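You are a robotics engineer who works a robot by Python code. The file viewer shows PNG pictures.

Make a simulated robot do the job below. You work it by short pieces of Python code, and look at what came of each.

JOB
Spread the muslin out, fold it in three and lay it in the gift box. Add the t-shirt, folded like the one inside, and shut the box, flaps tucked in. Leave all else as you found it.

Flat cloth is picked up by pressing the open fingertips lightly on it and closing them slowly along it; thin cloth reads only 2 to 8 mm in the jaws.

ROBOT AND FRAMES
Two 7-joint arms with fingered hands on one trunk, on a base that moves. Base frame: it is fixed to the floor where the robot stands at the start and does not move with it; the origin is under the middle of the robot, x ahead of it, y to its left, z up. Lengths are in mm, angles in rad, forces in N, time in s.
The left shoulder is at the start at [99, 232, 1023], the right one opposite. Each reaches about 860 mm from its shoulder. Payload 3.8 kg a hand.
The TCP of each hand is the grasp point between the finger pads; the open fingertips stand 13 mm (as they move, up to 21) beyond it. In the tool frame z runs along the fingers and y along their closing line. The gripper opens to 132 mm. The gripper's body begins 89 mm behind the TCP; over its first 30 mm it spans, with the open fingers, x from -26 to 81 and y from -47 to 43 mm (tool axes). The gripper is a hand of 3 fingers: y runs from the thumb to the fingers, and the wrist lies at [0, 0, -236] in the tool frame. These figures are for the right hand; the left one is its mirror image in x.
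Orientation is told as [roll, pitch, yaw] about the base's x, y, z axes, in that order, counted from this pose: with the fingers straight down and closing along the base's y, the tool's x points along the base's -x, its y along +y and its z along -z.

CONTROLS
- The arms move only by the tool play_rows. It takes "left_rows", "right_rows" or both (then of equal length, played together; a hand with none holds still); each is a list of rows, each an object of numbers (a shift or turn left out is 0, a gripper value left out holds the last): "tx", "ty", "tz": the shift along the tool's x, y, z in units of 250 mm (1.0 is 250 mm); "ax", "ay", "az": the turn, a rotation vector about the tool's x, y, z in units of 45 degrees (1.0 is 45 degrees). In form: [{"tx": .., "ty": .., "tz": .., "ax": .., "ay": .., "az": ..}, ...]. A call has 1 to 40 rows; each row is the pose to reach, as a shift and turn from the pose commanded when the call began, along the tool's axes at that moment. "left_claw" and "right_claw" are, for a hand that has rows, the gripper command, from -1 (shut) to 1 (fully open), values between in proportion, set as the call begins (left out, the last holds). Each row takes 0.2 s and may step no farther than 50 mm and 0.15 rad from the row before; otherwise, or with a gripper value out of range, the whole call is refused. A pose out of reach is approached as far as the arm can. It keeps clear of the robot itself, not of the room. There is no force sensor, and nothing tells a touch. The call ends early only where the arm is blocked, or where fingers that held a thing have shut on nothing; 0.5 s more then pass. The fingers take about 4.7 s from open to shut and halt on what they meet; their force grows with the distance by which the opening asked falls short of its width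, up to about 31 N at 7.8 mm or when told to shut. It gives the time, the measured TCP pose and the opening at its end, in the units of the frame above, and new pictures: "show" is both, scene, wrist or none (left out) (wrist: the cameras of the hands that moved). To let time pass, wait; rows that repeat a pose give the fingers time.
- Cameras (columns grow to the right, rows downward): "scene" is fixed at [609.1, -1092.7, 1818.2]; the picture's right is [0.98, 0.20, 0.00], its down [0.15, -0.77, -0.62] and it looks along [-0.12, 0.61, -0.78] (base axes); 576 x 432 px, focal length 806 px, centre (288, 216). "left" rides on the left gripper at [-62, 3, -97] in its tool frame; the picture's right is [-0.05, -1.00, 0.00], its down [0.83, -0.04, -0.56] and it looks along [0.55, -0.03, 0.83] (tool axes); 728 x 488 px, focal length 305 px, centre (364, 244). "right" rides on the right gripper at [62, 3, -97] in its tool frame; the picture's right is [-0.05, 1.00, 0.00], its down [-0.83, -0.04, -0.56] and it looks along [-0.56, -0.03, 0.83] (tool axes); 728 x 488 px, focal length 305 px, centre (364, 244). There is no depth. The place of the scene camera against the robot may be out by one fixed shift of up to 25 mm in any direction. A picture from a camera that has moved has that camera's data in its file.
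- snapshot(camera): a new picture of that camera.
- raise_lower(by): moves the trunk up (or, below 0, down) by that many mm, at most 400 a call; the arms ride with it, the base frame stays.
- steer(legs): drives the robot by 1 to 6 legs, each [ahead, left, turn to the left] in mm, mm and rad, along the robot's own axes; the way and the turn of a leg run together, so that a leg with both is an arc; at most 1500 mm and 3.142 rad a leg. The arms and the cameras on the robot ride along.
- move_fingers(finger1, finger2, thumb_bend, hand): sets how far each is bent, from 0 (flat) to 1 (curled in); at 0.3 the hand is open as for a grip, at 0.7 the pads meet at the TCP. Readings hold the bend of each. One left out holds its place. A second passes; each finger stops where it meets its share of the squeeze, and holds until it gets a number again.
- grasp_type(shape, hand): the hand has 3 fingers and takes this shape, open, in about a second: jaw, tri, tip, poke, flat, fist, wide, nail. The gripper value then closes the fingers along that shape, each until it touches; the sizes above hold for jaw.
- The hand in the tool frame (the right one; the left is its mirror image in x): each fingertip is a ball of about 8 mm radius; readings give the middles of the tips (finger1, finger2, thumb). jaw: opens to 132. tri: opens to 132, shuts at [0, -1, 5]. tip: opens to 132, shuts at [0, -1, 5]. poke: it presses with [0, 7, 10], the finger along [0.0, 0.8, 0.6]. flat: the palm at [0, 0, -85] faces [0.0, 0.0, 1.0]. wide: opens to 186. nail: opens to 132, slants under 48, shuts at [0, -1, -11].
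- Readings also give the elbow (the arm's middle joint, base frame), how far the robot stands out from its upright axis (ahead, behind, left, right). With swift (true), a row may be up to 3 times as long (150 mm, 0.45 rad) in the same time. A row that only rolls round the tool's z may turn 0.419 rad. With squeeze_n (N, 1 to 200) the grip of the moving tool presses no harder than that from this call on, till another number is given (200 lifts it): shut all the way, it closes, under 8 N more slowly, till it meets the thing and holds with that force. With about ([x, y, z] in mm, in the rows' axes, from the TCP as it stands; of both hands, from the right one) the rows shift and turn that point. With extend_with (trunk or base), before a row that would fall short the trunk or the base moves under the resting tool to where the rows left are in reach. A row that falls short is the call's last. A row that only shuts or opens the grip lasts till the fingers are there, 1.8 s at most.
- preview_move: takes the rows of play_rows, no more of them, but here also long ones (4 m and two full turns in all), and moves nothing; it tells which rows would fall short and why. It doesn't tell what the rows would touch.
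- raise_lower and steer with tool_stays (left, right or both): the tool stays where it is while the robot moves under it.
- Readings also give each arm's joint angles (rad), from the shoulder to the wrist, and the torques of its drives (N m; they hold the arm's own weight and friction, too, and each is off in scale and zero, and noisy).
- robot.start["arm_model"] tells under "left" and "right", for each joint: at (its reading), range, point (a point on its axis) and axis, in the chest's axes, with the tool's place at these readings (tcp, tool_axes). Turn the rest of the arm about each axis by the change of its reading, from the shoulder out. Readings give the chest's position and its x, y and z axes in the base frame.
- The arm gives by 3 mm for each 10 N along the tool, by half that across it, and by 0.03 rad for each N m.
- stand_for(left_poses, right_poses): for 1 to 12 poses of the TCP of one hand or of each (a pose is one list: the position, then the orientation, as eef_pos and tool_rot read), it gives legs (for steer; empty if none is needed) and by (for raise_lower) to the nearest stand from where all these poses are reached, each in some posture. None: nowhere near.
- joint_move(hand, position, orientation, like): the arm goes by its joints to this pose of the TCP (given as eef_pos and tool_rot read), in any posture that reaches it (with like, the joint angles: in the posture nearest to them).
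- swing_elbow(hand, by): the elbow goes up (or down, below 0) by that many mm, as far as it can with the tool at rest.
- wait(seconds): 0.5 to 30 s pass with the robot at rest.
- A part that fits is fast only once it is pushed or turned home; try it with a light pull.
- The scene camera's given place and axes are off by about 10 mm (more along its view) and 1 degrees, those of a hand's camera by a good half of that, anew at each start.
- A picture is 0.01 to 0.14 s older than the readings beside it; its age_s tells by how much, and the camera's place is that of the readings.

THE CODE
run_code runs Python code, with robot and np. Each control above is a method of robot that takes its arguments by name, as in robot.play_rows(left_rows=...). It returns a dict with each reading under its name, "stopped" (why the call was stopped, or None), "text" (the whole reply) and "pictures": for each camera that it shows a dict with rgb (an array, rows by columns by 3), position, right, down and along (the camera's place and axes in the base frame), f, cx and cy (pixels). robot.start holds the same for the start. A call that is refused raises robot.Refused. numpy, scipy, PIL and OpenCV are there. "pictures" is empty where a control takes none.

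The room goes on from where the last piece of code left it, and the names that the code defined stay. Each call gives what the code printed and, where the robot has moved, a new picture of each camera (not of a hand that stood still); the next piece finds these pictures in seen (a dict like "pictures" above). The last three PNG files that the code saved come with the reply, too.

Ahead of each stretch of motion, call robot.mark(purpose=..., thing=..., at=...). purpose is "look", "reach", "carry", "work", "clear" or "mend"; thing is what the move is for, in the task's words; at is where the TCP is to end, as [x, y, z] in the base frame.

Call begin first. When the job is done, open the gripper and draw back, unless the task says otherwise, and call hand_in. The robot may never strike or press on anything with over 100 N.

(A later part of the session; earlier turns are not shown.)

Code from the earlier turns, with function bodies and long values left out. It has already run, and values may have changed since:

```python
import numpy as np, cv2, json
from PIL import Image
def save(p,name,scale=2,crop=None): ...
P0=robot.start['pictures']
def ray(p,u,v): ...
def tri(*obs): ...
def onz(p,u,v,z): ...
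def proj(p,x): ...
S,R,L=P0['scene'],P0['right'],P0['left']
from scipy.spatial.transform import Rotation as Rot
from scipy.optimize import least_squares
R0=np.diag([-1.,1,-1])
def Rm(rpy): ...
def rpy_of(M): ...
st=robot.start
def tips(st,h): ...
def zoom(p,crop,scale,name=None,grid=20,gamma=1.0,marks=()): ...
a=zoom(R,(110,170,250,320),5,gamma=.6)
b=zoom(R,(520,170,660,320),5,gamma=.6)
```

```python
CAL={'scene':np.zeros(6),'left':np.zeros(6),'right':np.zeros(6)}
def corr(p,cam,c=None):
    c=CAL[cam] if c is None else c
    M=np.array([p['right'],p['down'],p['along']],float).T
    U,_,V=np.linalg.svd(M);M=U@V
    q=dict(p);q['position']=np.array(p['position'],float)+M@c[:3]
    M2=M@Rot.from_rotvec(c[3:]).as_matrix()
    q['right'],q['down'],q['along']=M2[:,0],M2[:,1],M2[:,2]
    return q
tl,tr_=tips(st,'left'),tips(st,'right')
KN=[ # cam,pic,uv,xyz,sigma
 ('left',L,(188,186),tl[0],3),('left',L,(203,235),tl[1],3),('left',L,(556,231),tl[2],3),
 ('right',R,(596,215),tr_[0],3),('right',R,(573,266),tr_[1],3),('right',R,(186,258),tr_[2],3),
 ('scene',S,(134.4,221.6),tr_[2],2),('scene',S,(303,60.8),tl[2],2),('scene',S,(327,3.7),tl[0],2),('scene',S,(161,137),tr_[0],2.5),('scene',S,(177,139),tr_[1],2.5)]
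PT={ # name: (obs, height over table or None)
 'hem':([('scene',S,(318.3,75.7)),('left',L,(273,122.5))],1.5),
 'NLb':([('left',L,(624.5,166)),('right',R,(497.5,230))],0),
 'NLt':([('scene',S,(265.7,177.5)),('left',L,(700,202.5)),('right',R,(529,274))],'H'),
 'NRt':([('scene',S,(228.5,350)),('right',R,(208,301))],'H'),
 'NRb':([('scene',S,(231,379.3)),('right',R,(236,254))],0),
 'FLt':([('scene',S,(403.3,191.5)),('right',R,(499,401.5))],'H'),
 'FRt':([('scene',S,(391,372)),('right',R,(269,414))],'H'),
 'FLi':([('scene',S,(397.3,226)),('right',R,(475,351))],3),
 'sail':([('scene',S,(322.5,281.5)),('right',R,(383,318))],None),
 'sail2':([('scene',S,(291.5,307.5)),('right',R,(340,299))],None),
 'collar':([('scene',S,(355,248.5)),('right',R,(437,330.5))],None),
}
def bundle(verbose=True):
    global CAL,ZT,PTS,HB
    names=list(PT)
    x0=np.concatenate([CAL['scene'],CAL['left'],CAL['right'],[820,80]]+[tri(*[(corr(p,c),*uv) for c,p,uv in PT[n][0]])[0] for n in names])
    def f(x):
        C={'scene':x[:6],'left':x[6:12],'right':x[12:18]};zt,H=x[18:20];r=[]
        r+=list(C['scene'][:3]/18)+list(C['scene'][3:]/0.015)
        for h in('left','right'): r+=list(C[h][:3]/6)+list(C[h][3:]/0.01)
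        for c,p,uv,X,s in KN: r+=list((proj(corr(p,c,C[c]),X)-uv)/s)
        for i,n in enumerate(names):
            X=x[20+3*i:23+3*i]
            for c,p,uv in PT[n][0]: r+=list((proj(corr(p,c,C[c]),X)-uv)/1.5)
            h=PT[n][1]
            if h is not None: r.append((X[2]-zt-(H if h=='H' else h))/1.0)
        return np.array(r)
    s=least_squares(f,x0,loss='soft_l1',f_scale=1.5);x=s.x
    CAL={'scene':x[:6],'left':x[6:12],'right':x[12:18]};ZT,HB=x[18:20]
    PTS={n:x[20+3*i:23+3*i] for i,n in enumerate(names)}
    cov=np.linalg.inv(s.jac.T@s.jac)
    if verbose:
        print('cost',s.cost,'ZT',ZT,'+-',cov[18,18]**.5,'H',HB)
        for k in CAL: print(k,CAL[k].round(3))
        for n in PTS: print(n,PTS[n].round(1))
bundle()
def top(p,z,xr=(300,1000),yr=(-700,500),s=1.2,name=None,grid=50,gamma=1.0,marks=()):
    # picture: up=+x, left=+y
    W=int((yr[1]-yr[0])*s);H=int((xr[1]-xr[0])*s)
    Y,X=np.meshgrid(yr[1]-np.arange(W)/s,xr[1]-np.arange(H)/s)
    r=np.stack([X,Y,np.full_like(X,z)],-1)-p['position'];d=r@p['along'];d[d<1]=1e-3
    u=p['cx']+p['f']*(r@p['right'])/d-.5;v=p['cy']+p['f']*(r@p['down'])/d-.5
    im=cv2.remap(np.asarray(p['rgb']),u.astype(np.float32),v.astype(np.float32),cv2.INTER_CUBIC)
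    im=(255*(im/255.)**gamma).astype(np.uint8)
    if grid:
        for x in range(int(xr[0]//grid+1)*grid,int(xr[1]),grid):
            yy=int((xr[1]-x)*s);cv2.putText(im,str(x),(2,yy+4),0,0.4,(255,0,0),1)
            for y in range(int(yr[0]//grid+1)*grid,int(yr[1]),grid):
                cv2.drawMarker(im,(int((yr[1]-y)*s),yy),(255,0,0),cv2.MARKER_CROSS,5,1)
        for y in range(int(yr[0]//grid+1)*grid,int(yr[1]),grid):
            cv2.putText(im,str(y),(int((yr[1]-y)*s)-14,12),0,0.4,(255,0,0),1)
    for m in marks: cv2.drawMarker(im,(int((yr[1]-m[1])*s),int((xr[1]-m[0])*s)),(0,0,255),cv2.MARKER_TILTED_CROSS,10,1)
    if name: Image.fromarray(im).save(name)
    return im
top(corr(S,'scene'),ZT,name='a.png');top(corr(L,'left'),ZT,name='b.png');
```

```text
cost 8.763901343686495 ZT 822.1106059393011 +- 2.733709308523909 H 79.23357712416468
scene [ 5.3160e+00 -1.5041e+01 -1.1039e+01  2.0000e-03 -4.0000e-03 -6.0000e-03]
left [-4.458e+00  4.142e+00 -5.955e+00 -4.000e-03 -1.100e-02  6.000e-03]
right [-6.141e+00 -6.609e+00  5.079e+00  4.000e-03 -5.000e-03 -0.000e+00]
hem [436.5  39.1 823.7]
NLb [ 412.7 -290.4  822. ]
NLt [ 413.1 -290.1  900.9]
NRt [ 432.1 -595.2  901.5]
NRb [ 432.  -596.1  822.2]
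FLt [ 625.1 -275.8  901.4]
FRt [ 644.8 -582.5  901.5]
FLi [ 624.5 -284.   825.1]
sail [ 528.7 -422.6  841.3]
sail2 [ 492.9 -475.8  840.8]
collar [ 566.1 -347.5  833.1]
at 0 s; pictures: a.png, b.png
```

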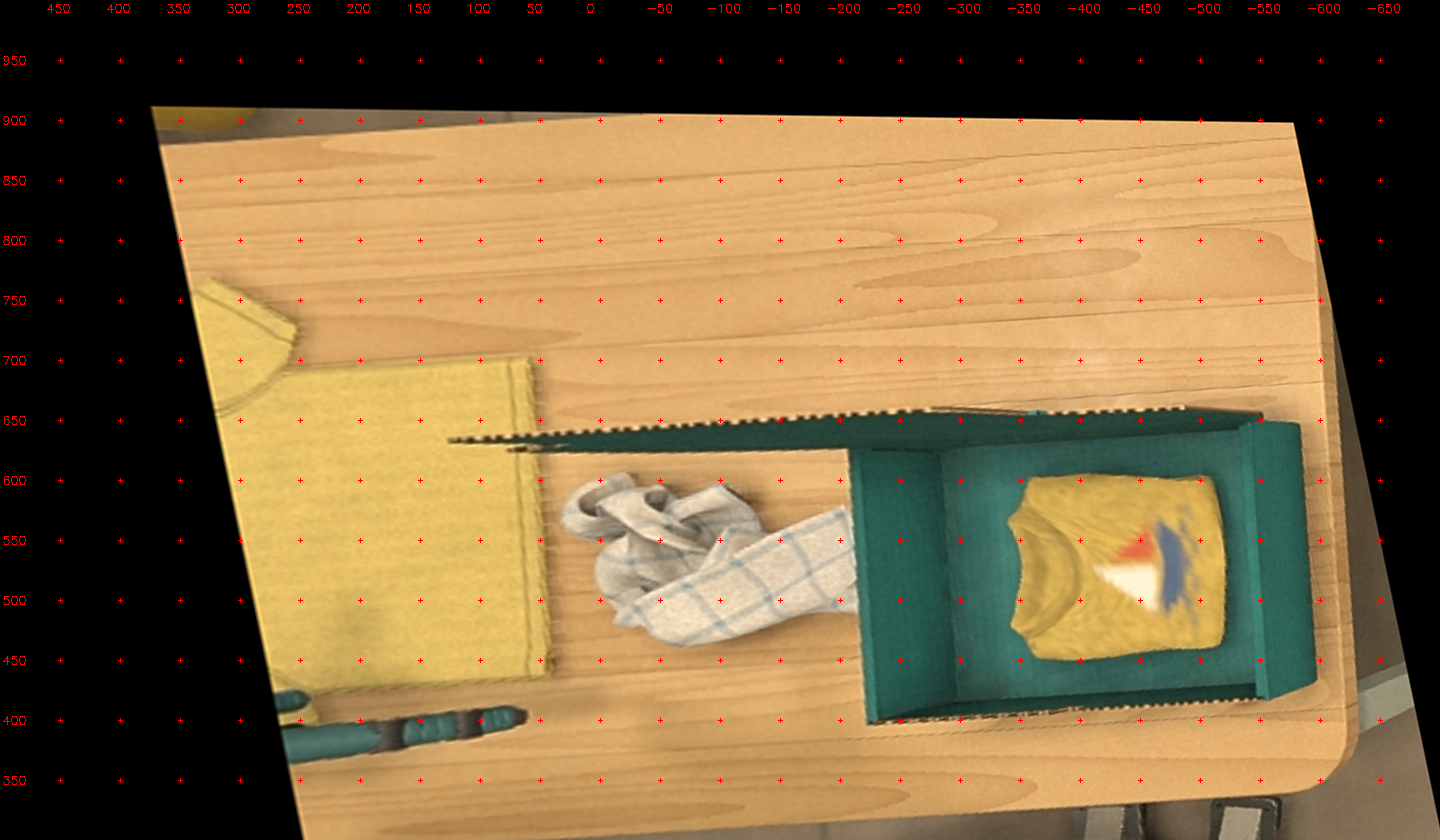

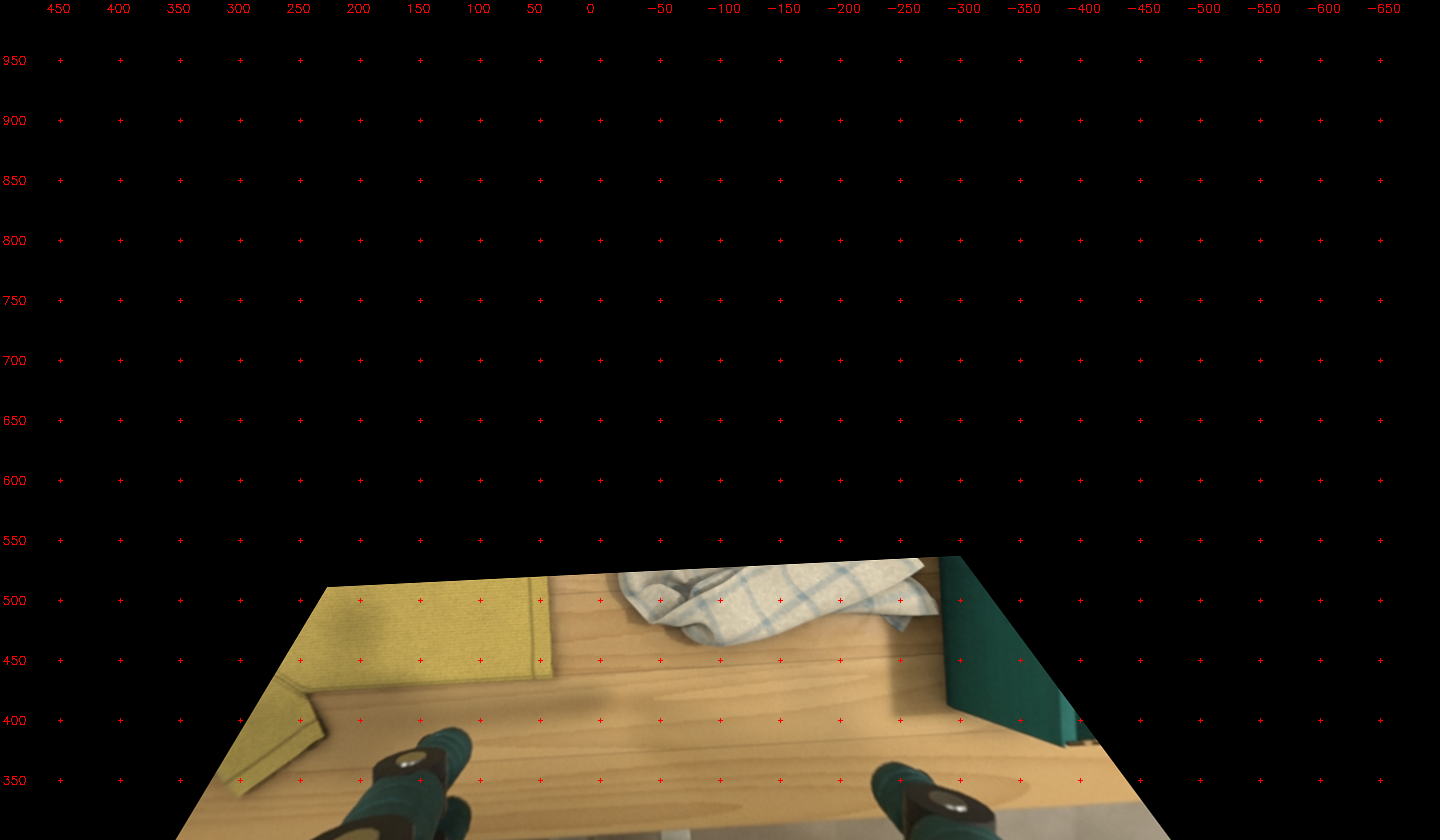

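```python
AM=robot.start['arm_model']
CUR=dict(robot.start)
CMD={h:(np.array(CUR[h+'_eef_pos'],float),Rm(CUR[h+'_tool_rot'])) for h in('left','right')}
def chest(st=None):
    st=st or CUR
    return np.array(st['chest position'],float),np.array(st['chest axes'],float).T
def fk(h,q,ch=None):
    m=AM[h];Rr=np.eye(3);t=np.zeros(3);pts=[]
    for i in range(7):
        p=np.array(m['point'][i]);a=np.array(m['axis'][i]);a=a/np.linalg.norm(a)
        pts.append(Rr@p+t)
        Ri=Rot.from_rotvec(a*(q[i]-m['at'][i])).as_matrix()
        t=Rr@(p-Ri@p)+t;Rr=Rr@Ri
    cp,cR=ch or chest()
    return cp+cR@(Rr@np.array(m['tcp'])+t),cR@Rr@np.array(m['tool_axes']).T,[cp+cR@p for p in pts]
for h in('left','right'):
    p,M,pts=fk(h,CUR[h+'_joint angles']);print(p.round(1),rpy_of(M).round(3),[x.round() for x in pts])
def ik(h,pos,M,q0=None,ch=None):
    q0=np.array(CUR[h+'_joint angles'] if q0 is None else q0,float);rg=np.array(AM[h]['range'])
    def f(q):
        p,Mq,_=fk(h,q,ch);return np.concatenate([p-pos,200*Rot.from_matrix(Mq@M.T).as_rotvec(),1.0*(q-q0)])
    s=least_squares(f,np.clip(q0,rg[:,0]+.03,rg[:,1]-.03),bounds=(rg[:,0]+.02,rg[:,1]-.02))
    return s.x,float(np.linalg.norm(s.fun[:6]))
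def ori(yaw,tilt=0,tdir=0):
    # yaw in deg; the fingers lean by tilt deg toward the base direction tdir (deg)
    M=Rm([0,0,np.radians(yaw)]);t=np.radians(tdir)
    return Rot.from_rotvec(np.radians(tilt)*np.array([np.sin(t),-np.cos(t),0])).as_matrix()@M
from scipy.spatial.transform import Slerp
def seg_len(a,b,v,w):
    return max(np.linalg.norm(np.array(b[0],float)-a[0])/v,np.linalg.norm(Rot.from_matrix(b[1]@a[1].T).as_rotvec())/w)
def lerp(a,b,s):
    rv=Rot.from_matrix(b[1]@a[1].T).as_rotvec()
    return (np.array(a[0],float)*(1-s)+np.array(b[0],float)*s,Rot.from_rotvec(rv*s).as_matrix()@a[1])
def plan(left=None,right=None,v=40,w=0.13,smooth=True,start=None):
    # waypoints (pos,M or None); both lists have equal length and are passed together
    W={}
    for h,l in(('left',left),('right',right)):
        if l is None: continue
        pts=[(start or CMD)[h]]
        for x in l:
            if not isinstance(x,tuple): x=(x,None)
            pts.append((np.array(x[0],float),pts[-1][1] if x[1] is None else x[1]))
        W[h]=pts
    n=len(next(iter(W.values())))-1
    vs=v if hasattr(v,'__len__') else [v]*n
    Ls=np.array([max(1e-3,max(seg_len(W[h][i],W[h][i+1],vs[i],w) for h in W)) for i in range(n)])
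    T=np.concatenate([[0],np.cumsum(Ls)]);N=max(1,int(np.ceil(T[-1])))
    if smooth and N>=3:
        N+=1;st_=np.ones(N);st_[0]=st_[-1]=.5
    else: st_=np.ones(N)
    ts=np.cumsum(st_)/st_.sum()*T[-1]
    out={}
    for h in W:
        o=[]
        for t in ts:
            i=min(np.searchsorted(T,t,side='right')-1,n-1);o.append(lerp(W[h][i],W[h][i+1],(t-T[i])/Ls[i]))
        out[h]=o
    return out
def rows_of(h,poses):
    p0,M0=CMD[h];rows=[]
    for p,M in poses:
        d=M0.T@(p-p0)/250;a=Rot.from_matrix(M0.T@M).as_rotvec()/(np.pi/4)
        rows.append(dict(tx=float(d[0]),ty=float(d[1]),tz=float(d[2]),ax=float(a[0]),ay=float(a[1]),az=float(a[2])))
    return rows
def preview(pl):
    r=robot.preview_move(**{h+'_rows':rows_of(h,pl[h]) for h in pl});print({h:len(pl[h]) for h in pl},r['text']);return r
def report(hs=('left','right')):
    for h in hs:
        p=np.array(CUR[h+'_eef_pos']);M=Rm(CUR[h+'_tool_rot'])
        print(h,p,'d',(p-CMD[h][0]).round(1),'rot',np.degrees(CUR[h+'_tool_rot']).round(1),'dr',np.degrees(Rot.from_matrix(M@CMD[h][1].T).as_rotvec()).round(1),'gap',CUR[h+'_finger_gap'],'bend',CUR[h+'_bend'],'q',np.round(CUR[h+'_joint angles'],2),'elb',CUR[h+'_elbow'])
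def sync(hs=('left','right')):
    for h in hs: CMD[h]=(np.array(CUR[h+'_eef_pos'],float),Rm(CUR[h+'_tool_rot']))
LOG=[]
def upd(r):
    for k,v in r.items():
        if k!='pictures': CUR[k]=v
    LOG.append({k:v for k,v in r.items() if k!='pictures'})
    if r.get('stopped'): print('STOPPED',r['stopped'])
    return r
def claw(gap): return float(np.clip(gap/132*2-1,-1,1))
def play(pl,lg=None,rg=None,quiet=False,**kw):
    n=len(next(iter(pl.values())))
    for i in range(0,n,40):
        a={h+'_rows':rows_of(h,pl[h][i:i+40]) for h in pl}
        if lg is not None and 'left' in pl: a['left_claw']=claw(lg)
        if rg is not None and 'right' in pl: a['right_claw']=claw(rg)
        r=upd(robot.play_rows(**a,**kw))
        for h in pl: CMD[h]=pl[h][i:i+40][-1]
        if r.get('stopped'):
            print(r['text']);sync(list(pl));break
    if not quiet: report(list(pl))
    return r
def snap(c):
    r=robot.snapshot(camera=c);return r['pictures'][c]
pl=plan(left=[([470,130,1010],ori(-90))],right=[([440,-170,1010],ori(0))])
preview(pl)
for h in pl:
    q=None
    for p,M in pl[h]: q,e=ik(h,p,M,q)
    print(h,q.round(2),e,fk(h,q)[2][3].round())
```

```text
[439.5 -46.2 999.8] [-0.005  0.002  0.009] [array([ 71., 174., 997.]), array([  99.,  232., 1023.]), array([ 182.,  244., 1071.]), array([ 378.,  243., 1187.]), array([ 415.,  154., 1213.]), array([ 440.,  -45., 1236.]), array([ 440.,  -45., 1181.])]
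[ 291.8 -428.  1029.4] [ 0.    -0.006  0.007] [array([  71., -174.,  997.]), array([  61., -239., 1017.]), array([  52., -332., 1044.]), array([  54., -545., 1124.]), array([ 135., -524., 1179.]), array([ 290., -428., 1266.]), array([ 291., -428., 1211.])]
{'left': 14, 'right': 14} right hand would fall short: row 4, 5, 6 (row 4: joint 1, 6 at its end (1 is at the shoulder); short by 12.0 mm and 0.0 rad; another posture of the arm reaches the last pose; with extend_with the robot looks for a place from which the rows are in reach)
left fingertips at the last pose, as now bent (base frame): [[544.0, 118.0, 1005.0], [544.0, 142.0, 1005.0], [395.0, 130.0, 1006.0]]
right fingertips at the last pose, as now bent (base frame): [[428.0, -96.0, 1005.0], [452.0, -96.0, 1005.0], [440.0, -245.0, 1006.0]]
left [ 2.37  1.11 -1.12  1.74 -1.15  1.91 -1.88] 0.00047406116352178835 [ 361.  385. 1135.]
right [-0.16  2.55  1.21  1.71 -0.85  1.63  2.54] 0.006806929409138477 [ 255. -402. 1210.]
at 0 s; pictures: scene
```

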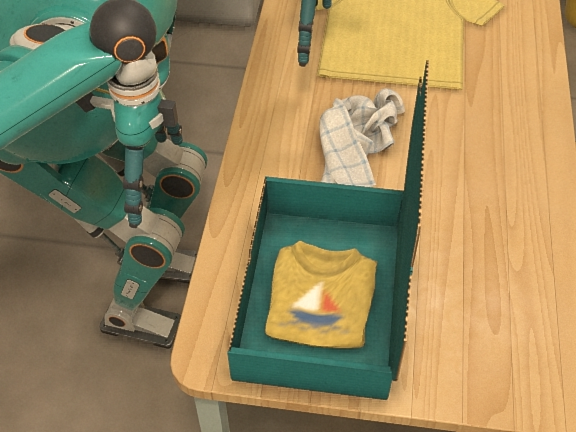

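```python
rng=np.random.default_rng(0)
def margin(h,q):
    rg=np.array(AM[h]['range']);return np.minimum(q-rg[:,0],rg[:,1]-q)
def ik_all(h,pos,M,n=30,ch=None):
    rg=np.array(AM[h]['range']);mid=rg.mean(1);half=(rg[:,1]-rg[:,0])/2;sol=[]
    for k in range(n):
        q0=mid+half*rng.uniform(-.9,.9,7)
        def f(q):
            p,Mq,_=fk(h,q,ch);return np.concatenate([p-pos,200*Rot.from_matrix(Mq@M.T).as_rotvec(),2*((q-mid)/half)**4])
        s=least_squares(f,q0,bounds=(rg[:,0]+.02,rg[:,1]-.02),max_nfev=60)
        if np.linalg.norm(s.fun[:6])<1.5 and not any(np.abs(s.x-x).max()<.3 for x in sol): sol.append(s.x)
    return sorted(sol,key=lambda q:-margin(h,q).min())
import time;t0=time.time()
for pos,M in(([440,-170,1010],ori(0)),([560,-200,840],ori(0)),([560,-200,840],ori(90))):
    print(pos)
    for q in ik_all('right',np.array(pos,float),M,20)[:5]: print('  ',q.round(2),margin('right',q).min().round(2),fk('right',q)[2][3].round())
print(time.time()-t0)
print(robot.stand_for(left_poses=[[750,300,840,0,0,0],[400,300,840,0,0,0]],right_poses=[[700,60,840,0,0,0],[440,60,840,0,0,0]])['text'])
```

```text
[440, -170, 1010]
   [ 2.65  1.32 -1.49  1.89 -1.    1.74  2.74] 0.26 [ 304. -428. 1179.]
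   [ 2.56  1.31 -1.37  1.89  2.12 -1.79 -0.37] 0.22 [ 312. -428. 1167.]
   [-0.29  2.53  1.38  1.71  2.22 -1.69 -0.55] 0.04 [ 267. -408. 1194.]
   [-0.19  2.54  1.24  1.71 -0.87  1.64  2.55] 0.03 [ 257. -404. 1207.]
[560, -200, 840]
   [ 2.29  1.21 -1.62  1.65 -1.29  1.45  2.47] 0.53 [ 354. -415. 1104.]
   [ 2.23  1.21 -1.53  1.65  1.81 -1.5  -0.66] 0.51 [ 356. -418. 1092.]
   [ 2.6  -0.29  2.09  1.65  1.36  1.51  0.79] 0.12 [ 328.  -12. 1089.]
[560, -200, 840]
   [ 2.25  1.21 -1.56  1.65 -1.32  1.48  0.91] 0.53 [ 355. -417. 1096.]
   [ 2.21  1.21 -1.5   1.65  1.8  -1.51 -2.22] 0.5 [ 356. -419. 1088.]
   [ 2.6  -0.29  2.09  1.65  1.36  1.51 -0.78] 0.12 [ 328.  -12. 1089.]
   [ 2.58 -0.3   2.06  1.65 -1.76 -1.53  2.36] 0.11 [ 328.  -11. 1083.]
3.3642501831054688
legs: [[150.0, -75.0, 0.0], [0.0, 0.0, 0.262]]
by: 0.0
at 0 s; pictures: scene
```

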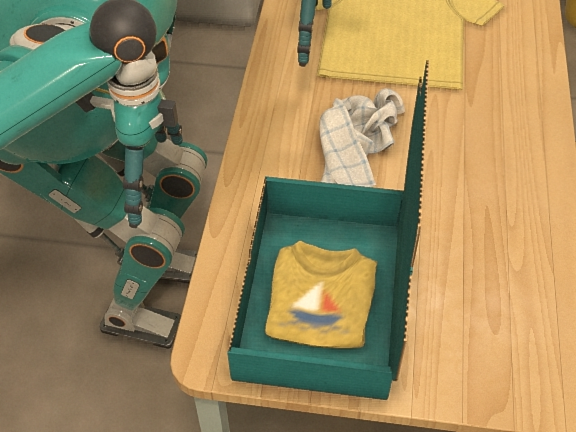

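```python
robot.mark(purpose='reach',thing='muslin',at=[530,40,990])
pl=plan(left=[([530,40,990],ori(90))])
play(pl,lg=60)
robot.mark(purpose='reach',thing='muslin',at=[400,-220,1010])
q,e=ik('right',np.array([400,-220,1010.]),ori(20),[2.65,1.32,-1.49,1.89,-1.,1.74,2.4]);print(q.round(2),e)
r=upd(robot.joint_move(hand='right',position=[400,-220,1010],orientation=[0,0,float(np.radians(20))],like=[float(x) for x in q]))
print(r['text'])
CMD['right']=(np.array([400,-220,1010.]),ori(20))
report()
```

```text
left [530.5  40.2 990. ] d [0.5 0.2 0. ] rot [-0.1 -0.1 89.9] dr [ 0.1 -0.1 -0.1] gap 59.8 bend [0.52, 0.52, 0.52] q [ 2.66  0.84 -1.66  1.39 -1.01  1.62  1.07] elb [367.0, 288.9, 1194.9]
[ 2.67  1.51 -1.47  2.04 -0.96  1.78  2.37] 0.0014373592304432075
t: 11.1
left_eef_pos: [530.5, 40.3, 989.9]
left_tool_rot: [0.0, -0.002, 1.569]
left_finger_gap: 59.8
left_shape: jaw
left_bend: [0.52, 0.52, 0.52]
left_fingertips: [[-12.9, 38.1, 4.5], [11.8, 38.4, 5.1], [-0.5, -38.8, 4.5]]
left_joint angles: [2.677, 0.836, -1.681, 1.393, -0.991, 1.611, 1.065]
left_joint torques: [13.68, 1.35, 3.97, -3.5, -0.09, -0.09, 0.27]
left_elbow: [364.9, 287.8, 1199.1]
right_eef_pos: [400.6, -220.1, 1009.8]
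right_tool_rot: [-0.002, -0.001, 0.345]
right_finger_gap: 131.8
right_shape: jaw
right_bend: [0.3, 0.3, 0.3]
right_fingertips: [[11.9, 73.9, 5.9], [-11.7, 74.2, 5.4], [-0.3, -74.9, 3.1]]
right_joint angles: [2.595, 1.506, -1.381, 2.044, -0.974, 1.808, 2.395]
right_joint torques: [7.13, -1.16, 4.82, -2.67, -0.01, 0.05, 0.01]
right_elbow: [265.9, -472.9, 1160.0]
trunk travel left (down, up): [-307.0, 175.0]
robot x, y, heading: [-2.5, 1.3, -0.004]
stands out: [600.0, 290.0, 360.0, 540.0]
chest position: [53.9, -0.0, 1008.6]
chest axes: [[0.8474, 0.0, -0.5309], [0.0, 1.0, -0.0001], [0.5309, 0.0001, 0.8474]]
left [530.5  40.3 989.9] d [ 0.5  0.3 -0.1] rot [ 0.  -0.1 89.9] dr [ 0.1 -0.  -0.1] gap 59.8 bend [0.52, 0.52, 0.52] q [ 2.68  0.84 -1.68  1.39 -0.99  1.61  1.06] elb [364.9, 287.8, 1199.1]
right [ 400.6 -220.1 1009.8] d [ 0.6 -0.1 -0.2] rot [-0.1 -0.1 19.8] dr [-0.1 -0.1 -0.2] gap 131.8 bend [0.3, 0.3, 0.3] q [ 2.6   1.51 -1.38  2.04 -0.97  1.81  2.4 ] elb [265.9, -472.9, 1160.0]
at 11 s; pictures: scene, right, left
```

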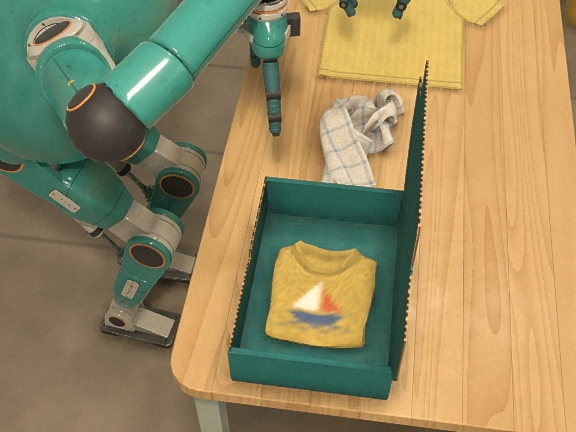

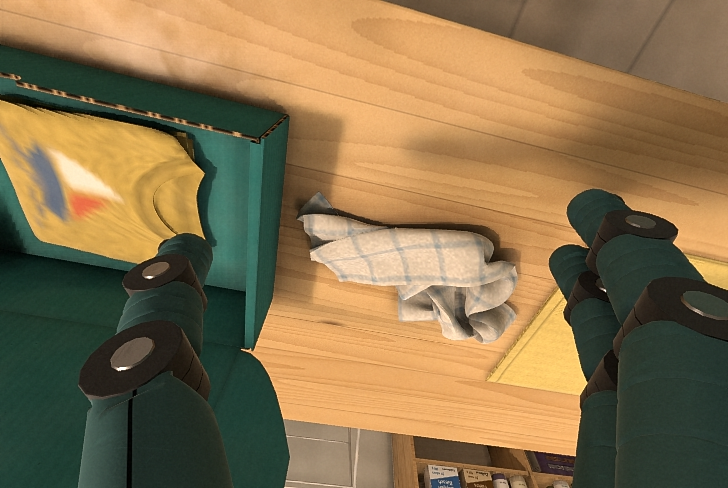

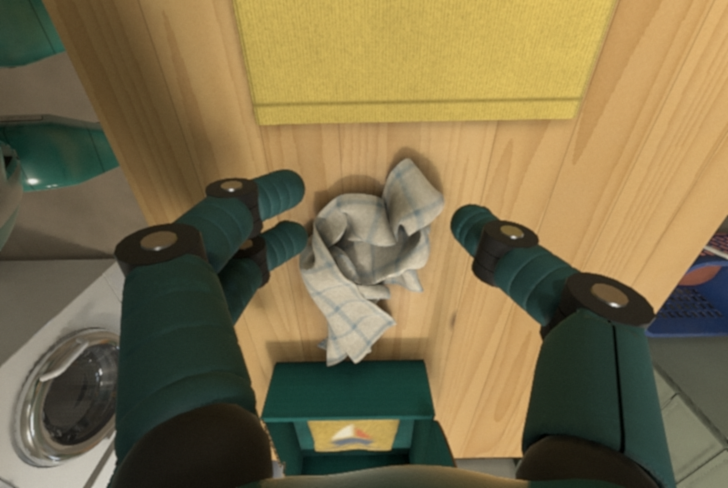

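```python
S1,R1,L1=seen['scene'],seen['right'],seen['left']
zoom(R1,(280,170,540,360),5,'a.png');zoom(L1,(280,140,460,380),5,'b.png')
a=top(corr(R1,'right'),ZT+10,(420,660),(-320,80),3);b=top(corr(L1,'left'),ZT+10,(420,660),(-320,80),3)
Image.fromarray(np.vstack([a,b])).save('c.png')
```

```text
at 11 s; pictures: a.png, b.png, c.png
```

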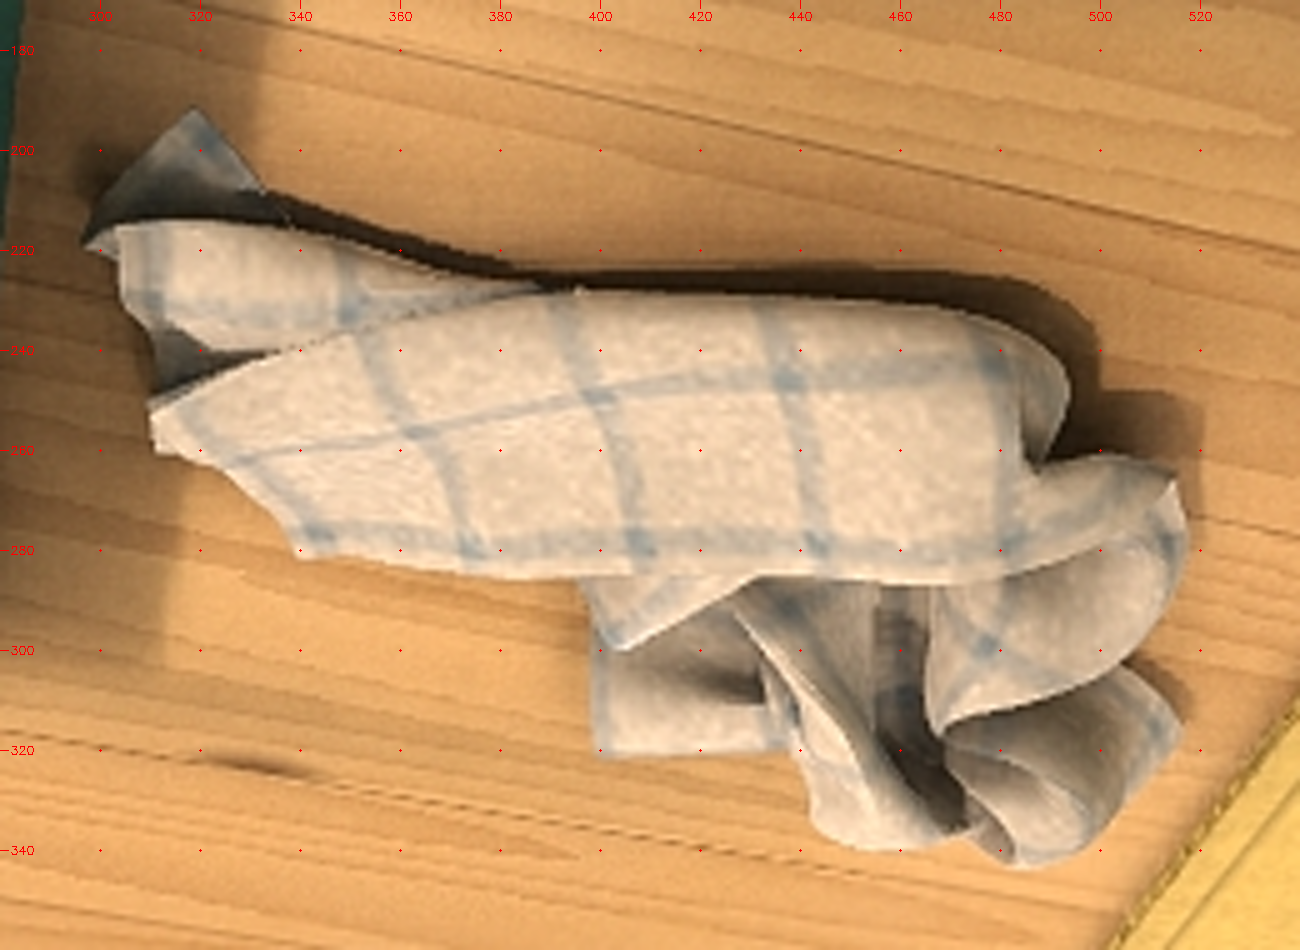

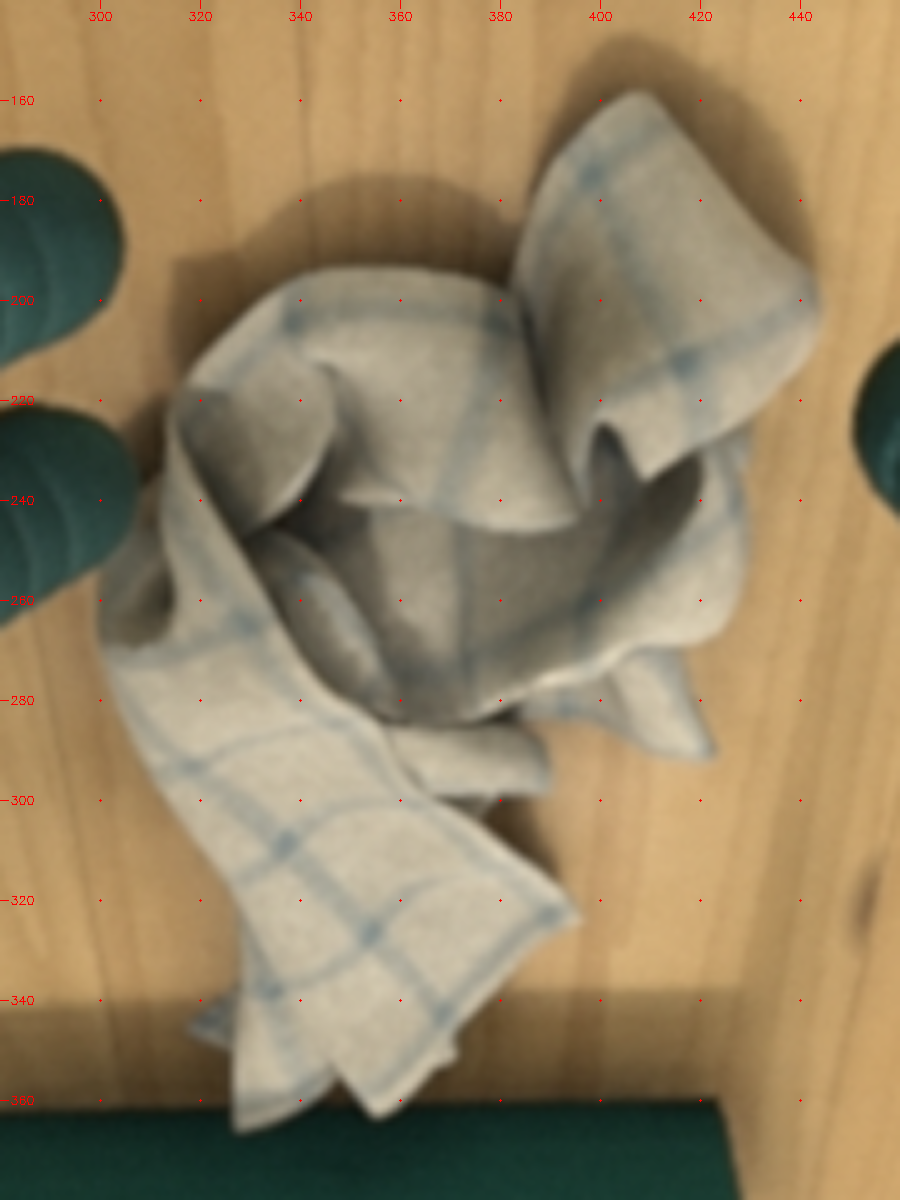

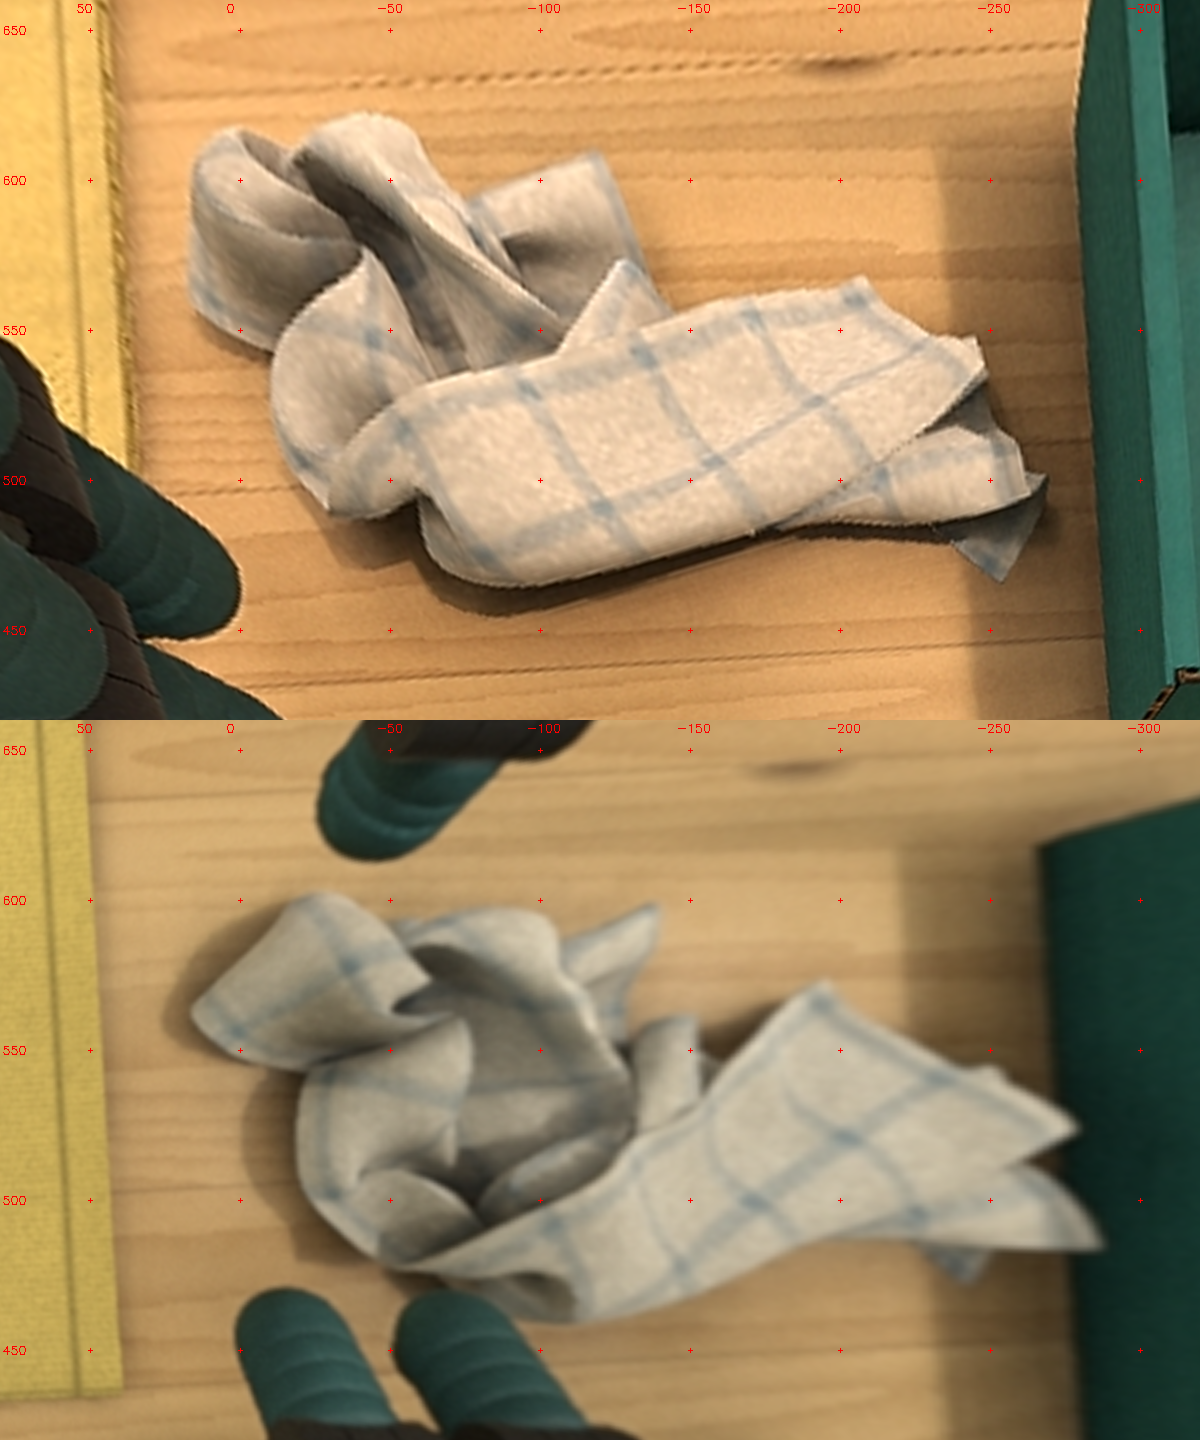

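```python
a=zoom(L1,(240,340,460,470),5,gamma=.7);b=zoom(L1,(240,90,300,140),5);c=zoom(L1,(540,90,600,140),5);d=zoom(L1,(430,295,490,345),5)
row=np.hstack([b,c,d]);row=np.pad(row,((0,0),(0,a.shape[1]-row.shape[1]),(0,0)))
Image.fromarray(np.vstack([a,row])).save('a.png')
zoom(R1,(220,100,520,400),4,'b.png',gamma=.7)
zoom(S1,(220,50,480,240),5,'c.png',gamma=.8)
```

```text
at 11 s; pictures: a.png, b.png, c.png
```

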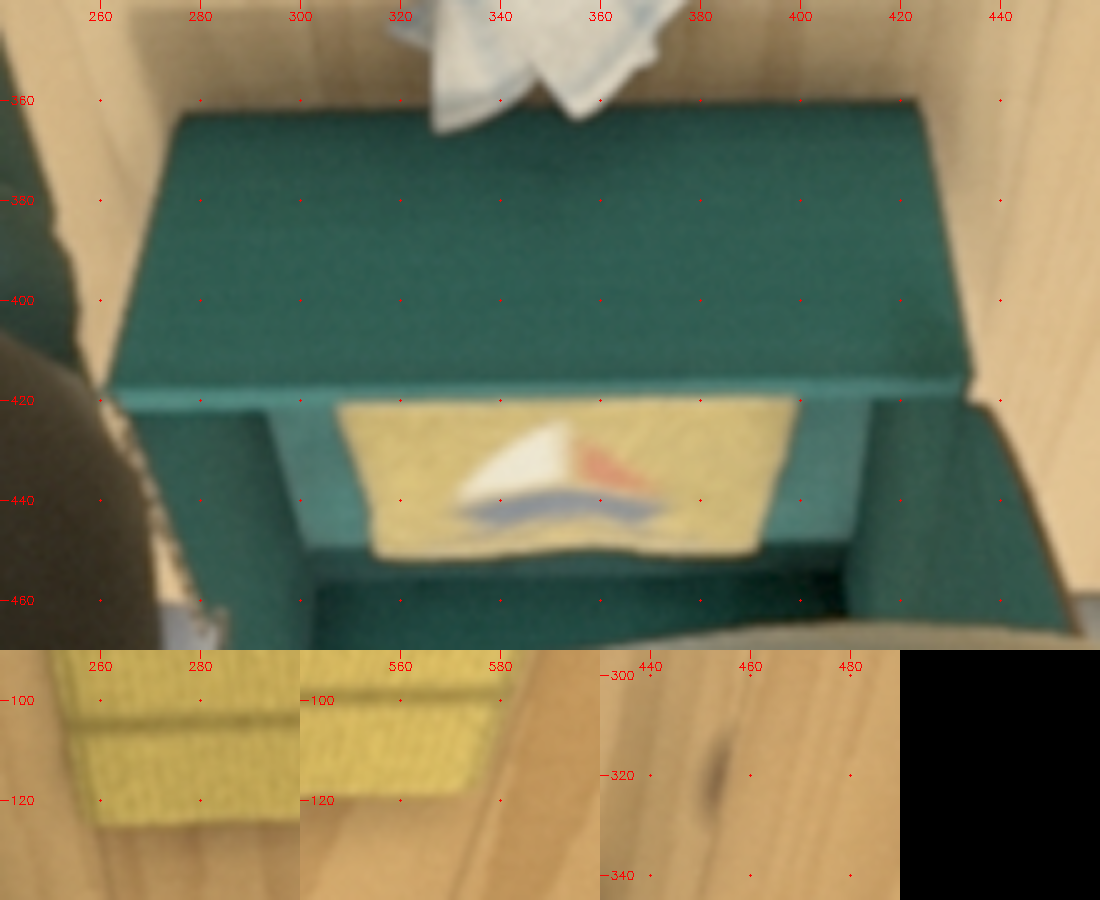

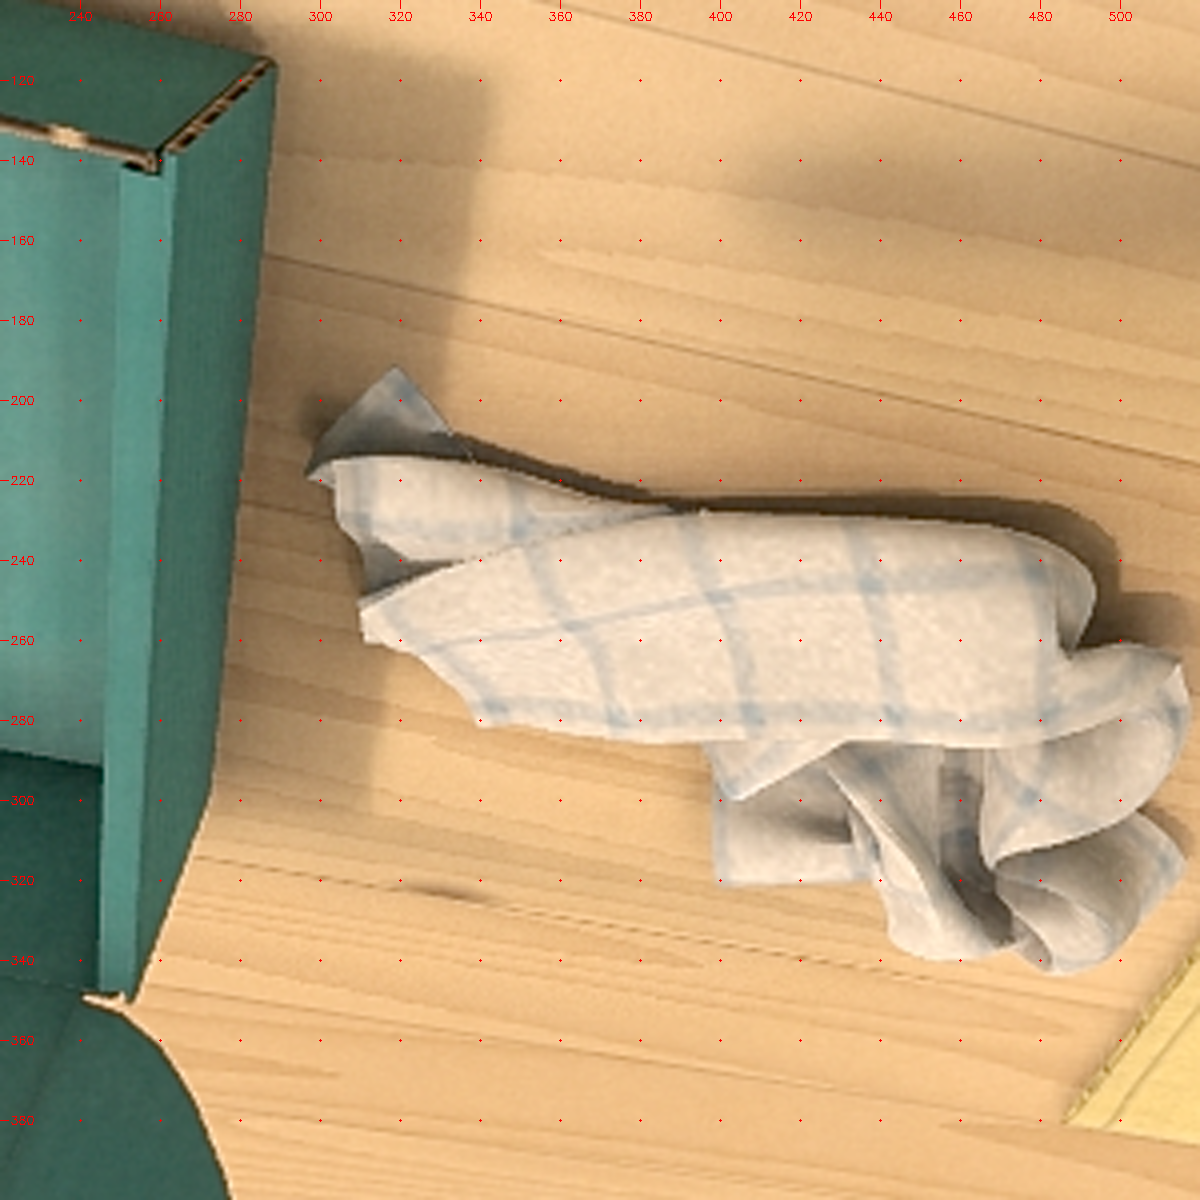

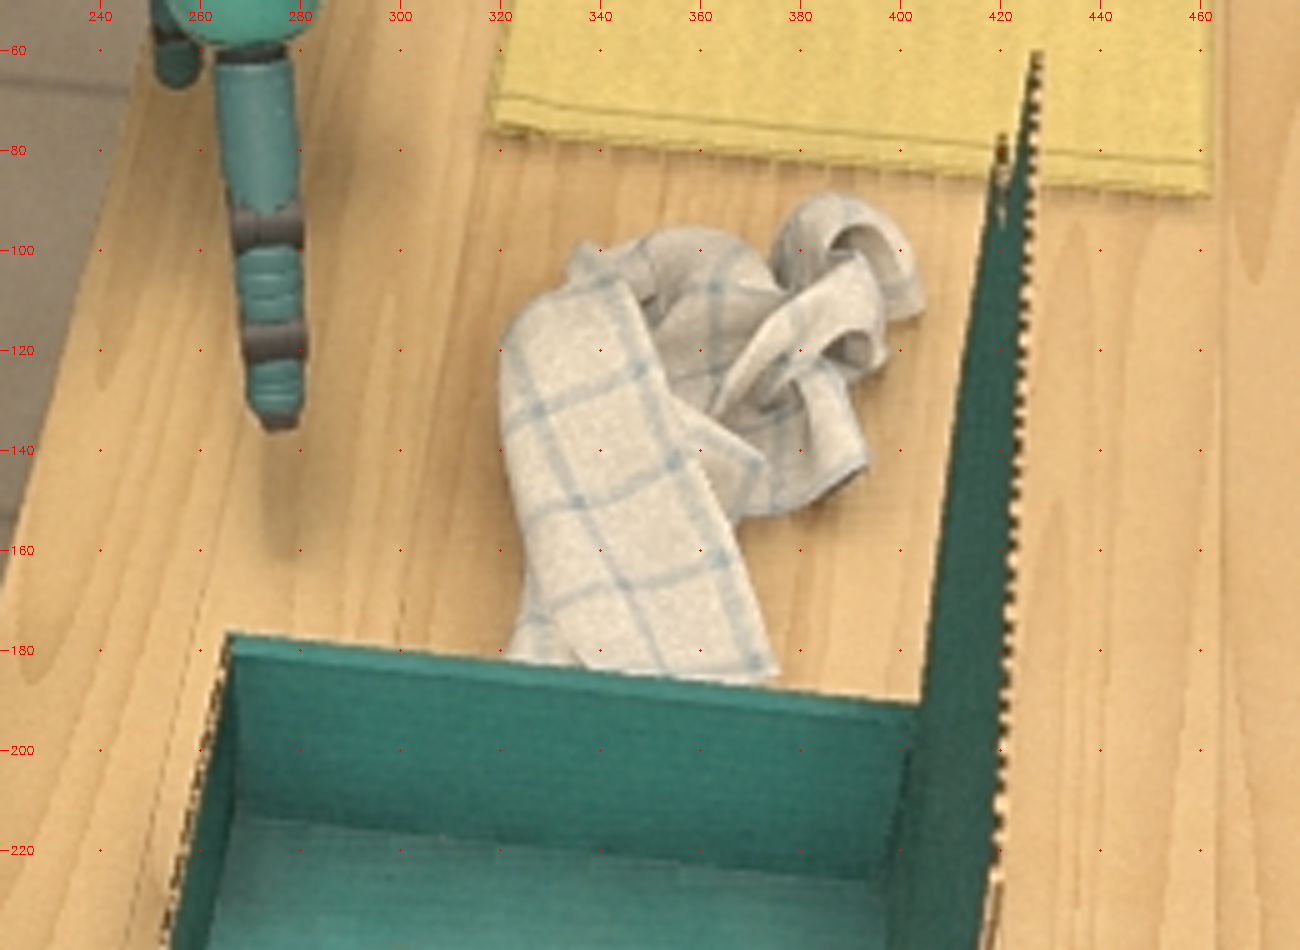

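```python
PT['hem'][0].append(('left',L1,(259,125.5)))
PT['hem2']=([('scene',S,(462.5,89)),('left',L1,(573,118.5)),('right',R1,(486,380.5))],2)
PT['knot']=([('left',L1,(453,321)),('right',R1,(331,323))],0)
PT['NLb'][0].extend([('left',L1,(275.5,362.7)),('right',R1,(289,115))])
PT['NLt'][0].extend([('left',L1,(261,417.5)),('right',R1,(261,138))])
PT['FLt'][0].extend([('left',L1,(434.5,415)),('right',R1,(253,350))])
PT['FLb']=([('left',L1,(423.5,360)),('right',R1,(273,299))],0)
PT['sail'][0].append(('left',L1,(353,424)))
PT['A']=([('scene',S,(375.7,184.5)),('left',L1,(396.5,324)),('right',R1,(340,281.5))],None)
PT['B']=([('left',L,(618.5,92)),('right',R1,(319,191.5)),('left',L1,(317.5,345.5))],None)
PT['a0']=([('scene',S,(370.7,182.3)),('left',L1,(390,323)),('right',R1,(343,277))],None)
PT['a1']=([('scene',S,(364,161.7)),('right',R1,(374,279))],None)
PT['a2']=([('scene',S,(355,142.3)),('right',R1,(408,279))],None)
PT['a3']=([('scene',S,(347.5,124)),('right',R1,(443.5,279)),('left',L1,(329,265))],None)
PT['b1']=([('scene',S,(345,166.5)),('right',R1,(363,256.5)),('left',L1,(354.5,326))],None)
PT['b2']=([('scene',S,(335.5,150.3)),('right',R1,(399.5,249.5)),('left',L1,(337,309))],None)
PT['b3']=([('scene',S,(327.5,132.3)),('right',R1,(438,246.5)),('left',L1,(317,293.5))],None)
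PT['b0']=([('right',R1,(329,262)),('left',L1,(369,343))],None)
PT['p1']=([('right',R1,(310,252)),('left',L1,(356,364)),('left',L,(680,10))],None)
tl1=tips(CUR,'left');tr1=tips(CUR,'right')
KN+= [('left',L1,(286,188),tl1[0],3),('left',L1,(291,237),tl1[1],3),('scene',S1,(275,130.5),tr1[2],2)]
bundle()
```

```text
cost 48.19994308655573 ZT 825.5542437956914 +- 1.66498854865403 H 78.3895446289729
scene [ 6.7290e+00 -1.6713e+01 -2.7480e+00  1.0000e-03 -7.0000e-03 -6.0000e-03]
left [-6.588  4.248 -5.667 -0.009 -0.     0.015]
right [-5.282e+00 -6.328e+00  5.698e+00  2.000e-03 -9.000e-03 -5.000e-03]
hem [436.3  36.1 826.8]
NLb [ 410.2 -292.9  825.4]
NLt [ 409.9 -293.2  903.3]
NRt [ 431.7 -594.1  904.2]
NRb [ 431.4 -595.4  825.7]
FLt [ 622.  -278.2  904. ]
FRt [ 642.3 -581.4  904.2]
FLi [ 621.1 -286.1  828.5]
sail [ 525.4 -423.8  846.2]
sail2 [ 491.3 -475.9  844.2]
collar [ 563.5 -348.8  836.2]
hem2 [698.6  51.7 827.6]
knot [ 649.  -199.5  825.3]
FLb [ 624.3 -278.8  826. ]
A [ 576.2 -206.1  825.3]
B [ 472.2 -254.4  823.8]
a0 [ 567.6 -204.2  825.9]
a1 [ 550.2 -172.4  838.1]
a2 [ 530.1 -141.3  849.2]
a3 [511.4 -98.2 845.8]
b1 [ 521.8 -193.3  841.4]
b2 [ 500.7 -161.4  843.8]
b3 [ 480.7 -129.7  852. ]
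b0 [ 540.9 -226.4  839.6]
p1 [ 525.1 -248.   852.8]
at 11 s; pictures: none, as the robot has not moved
```

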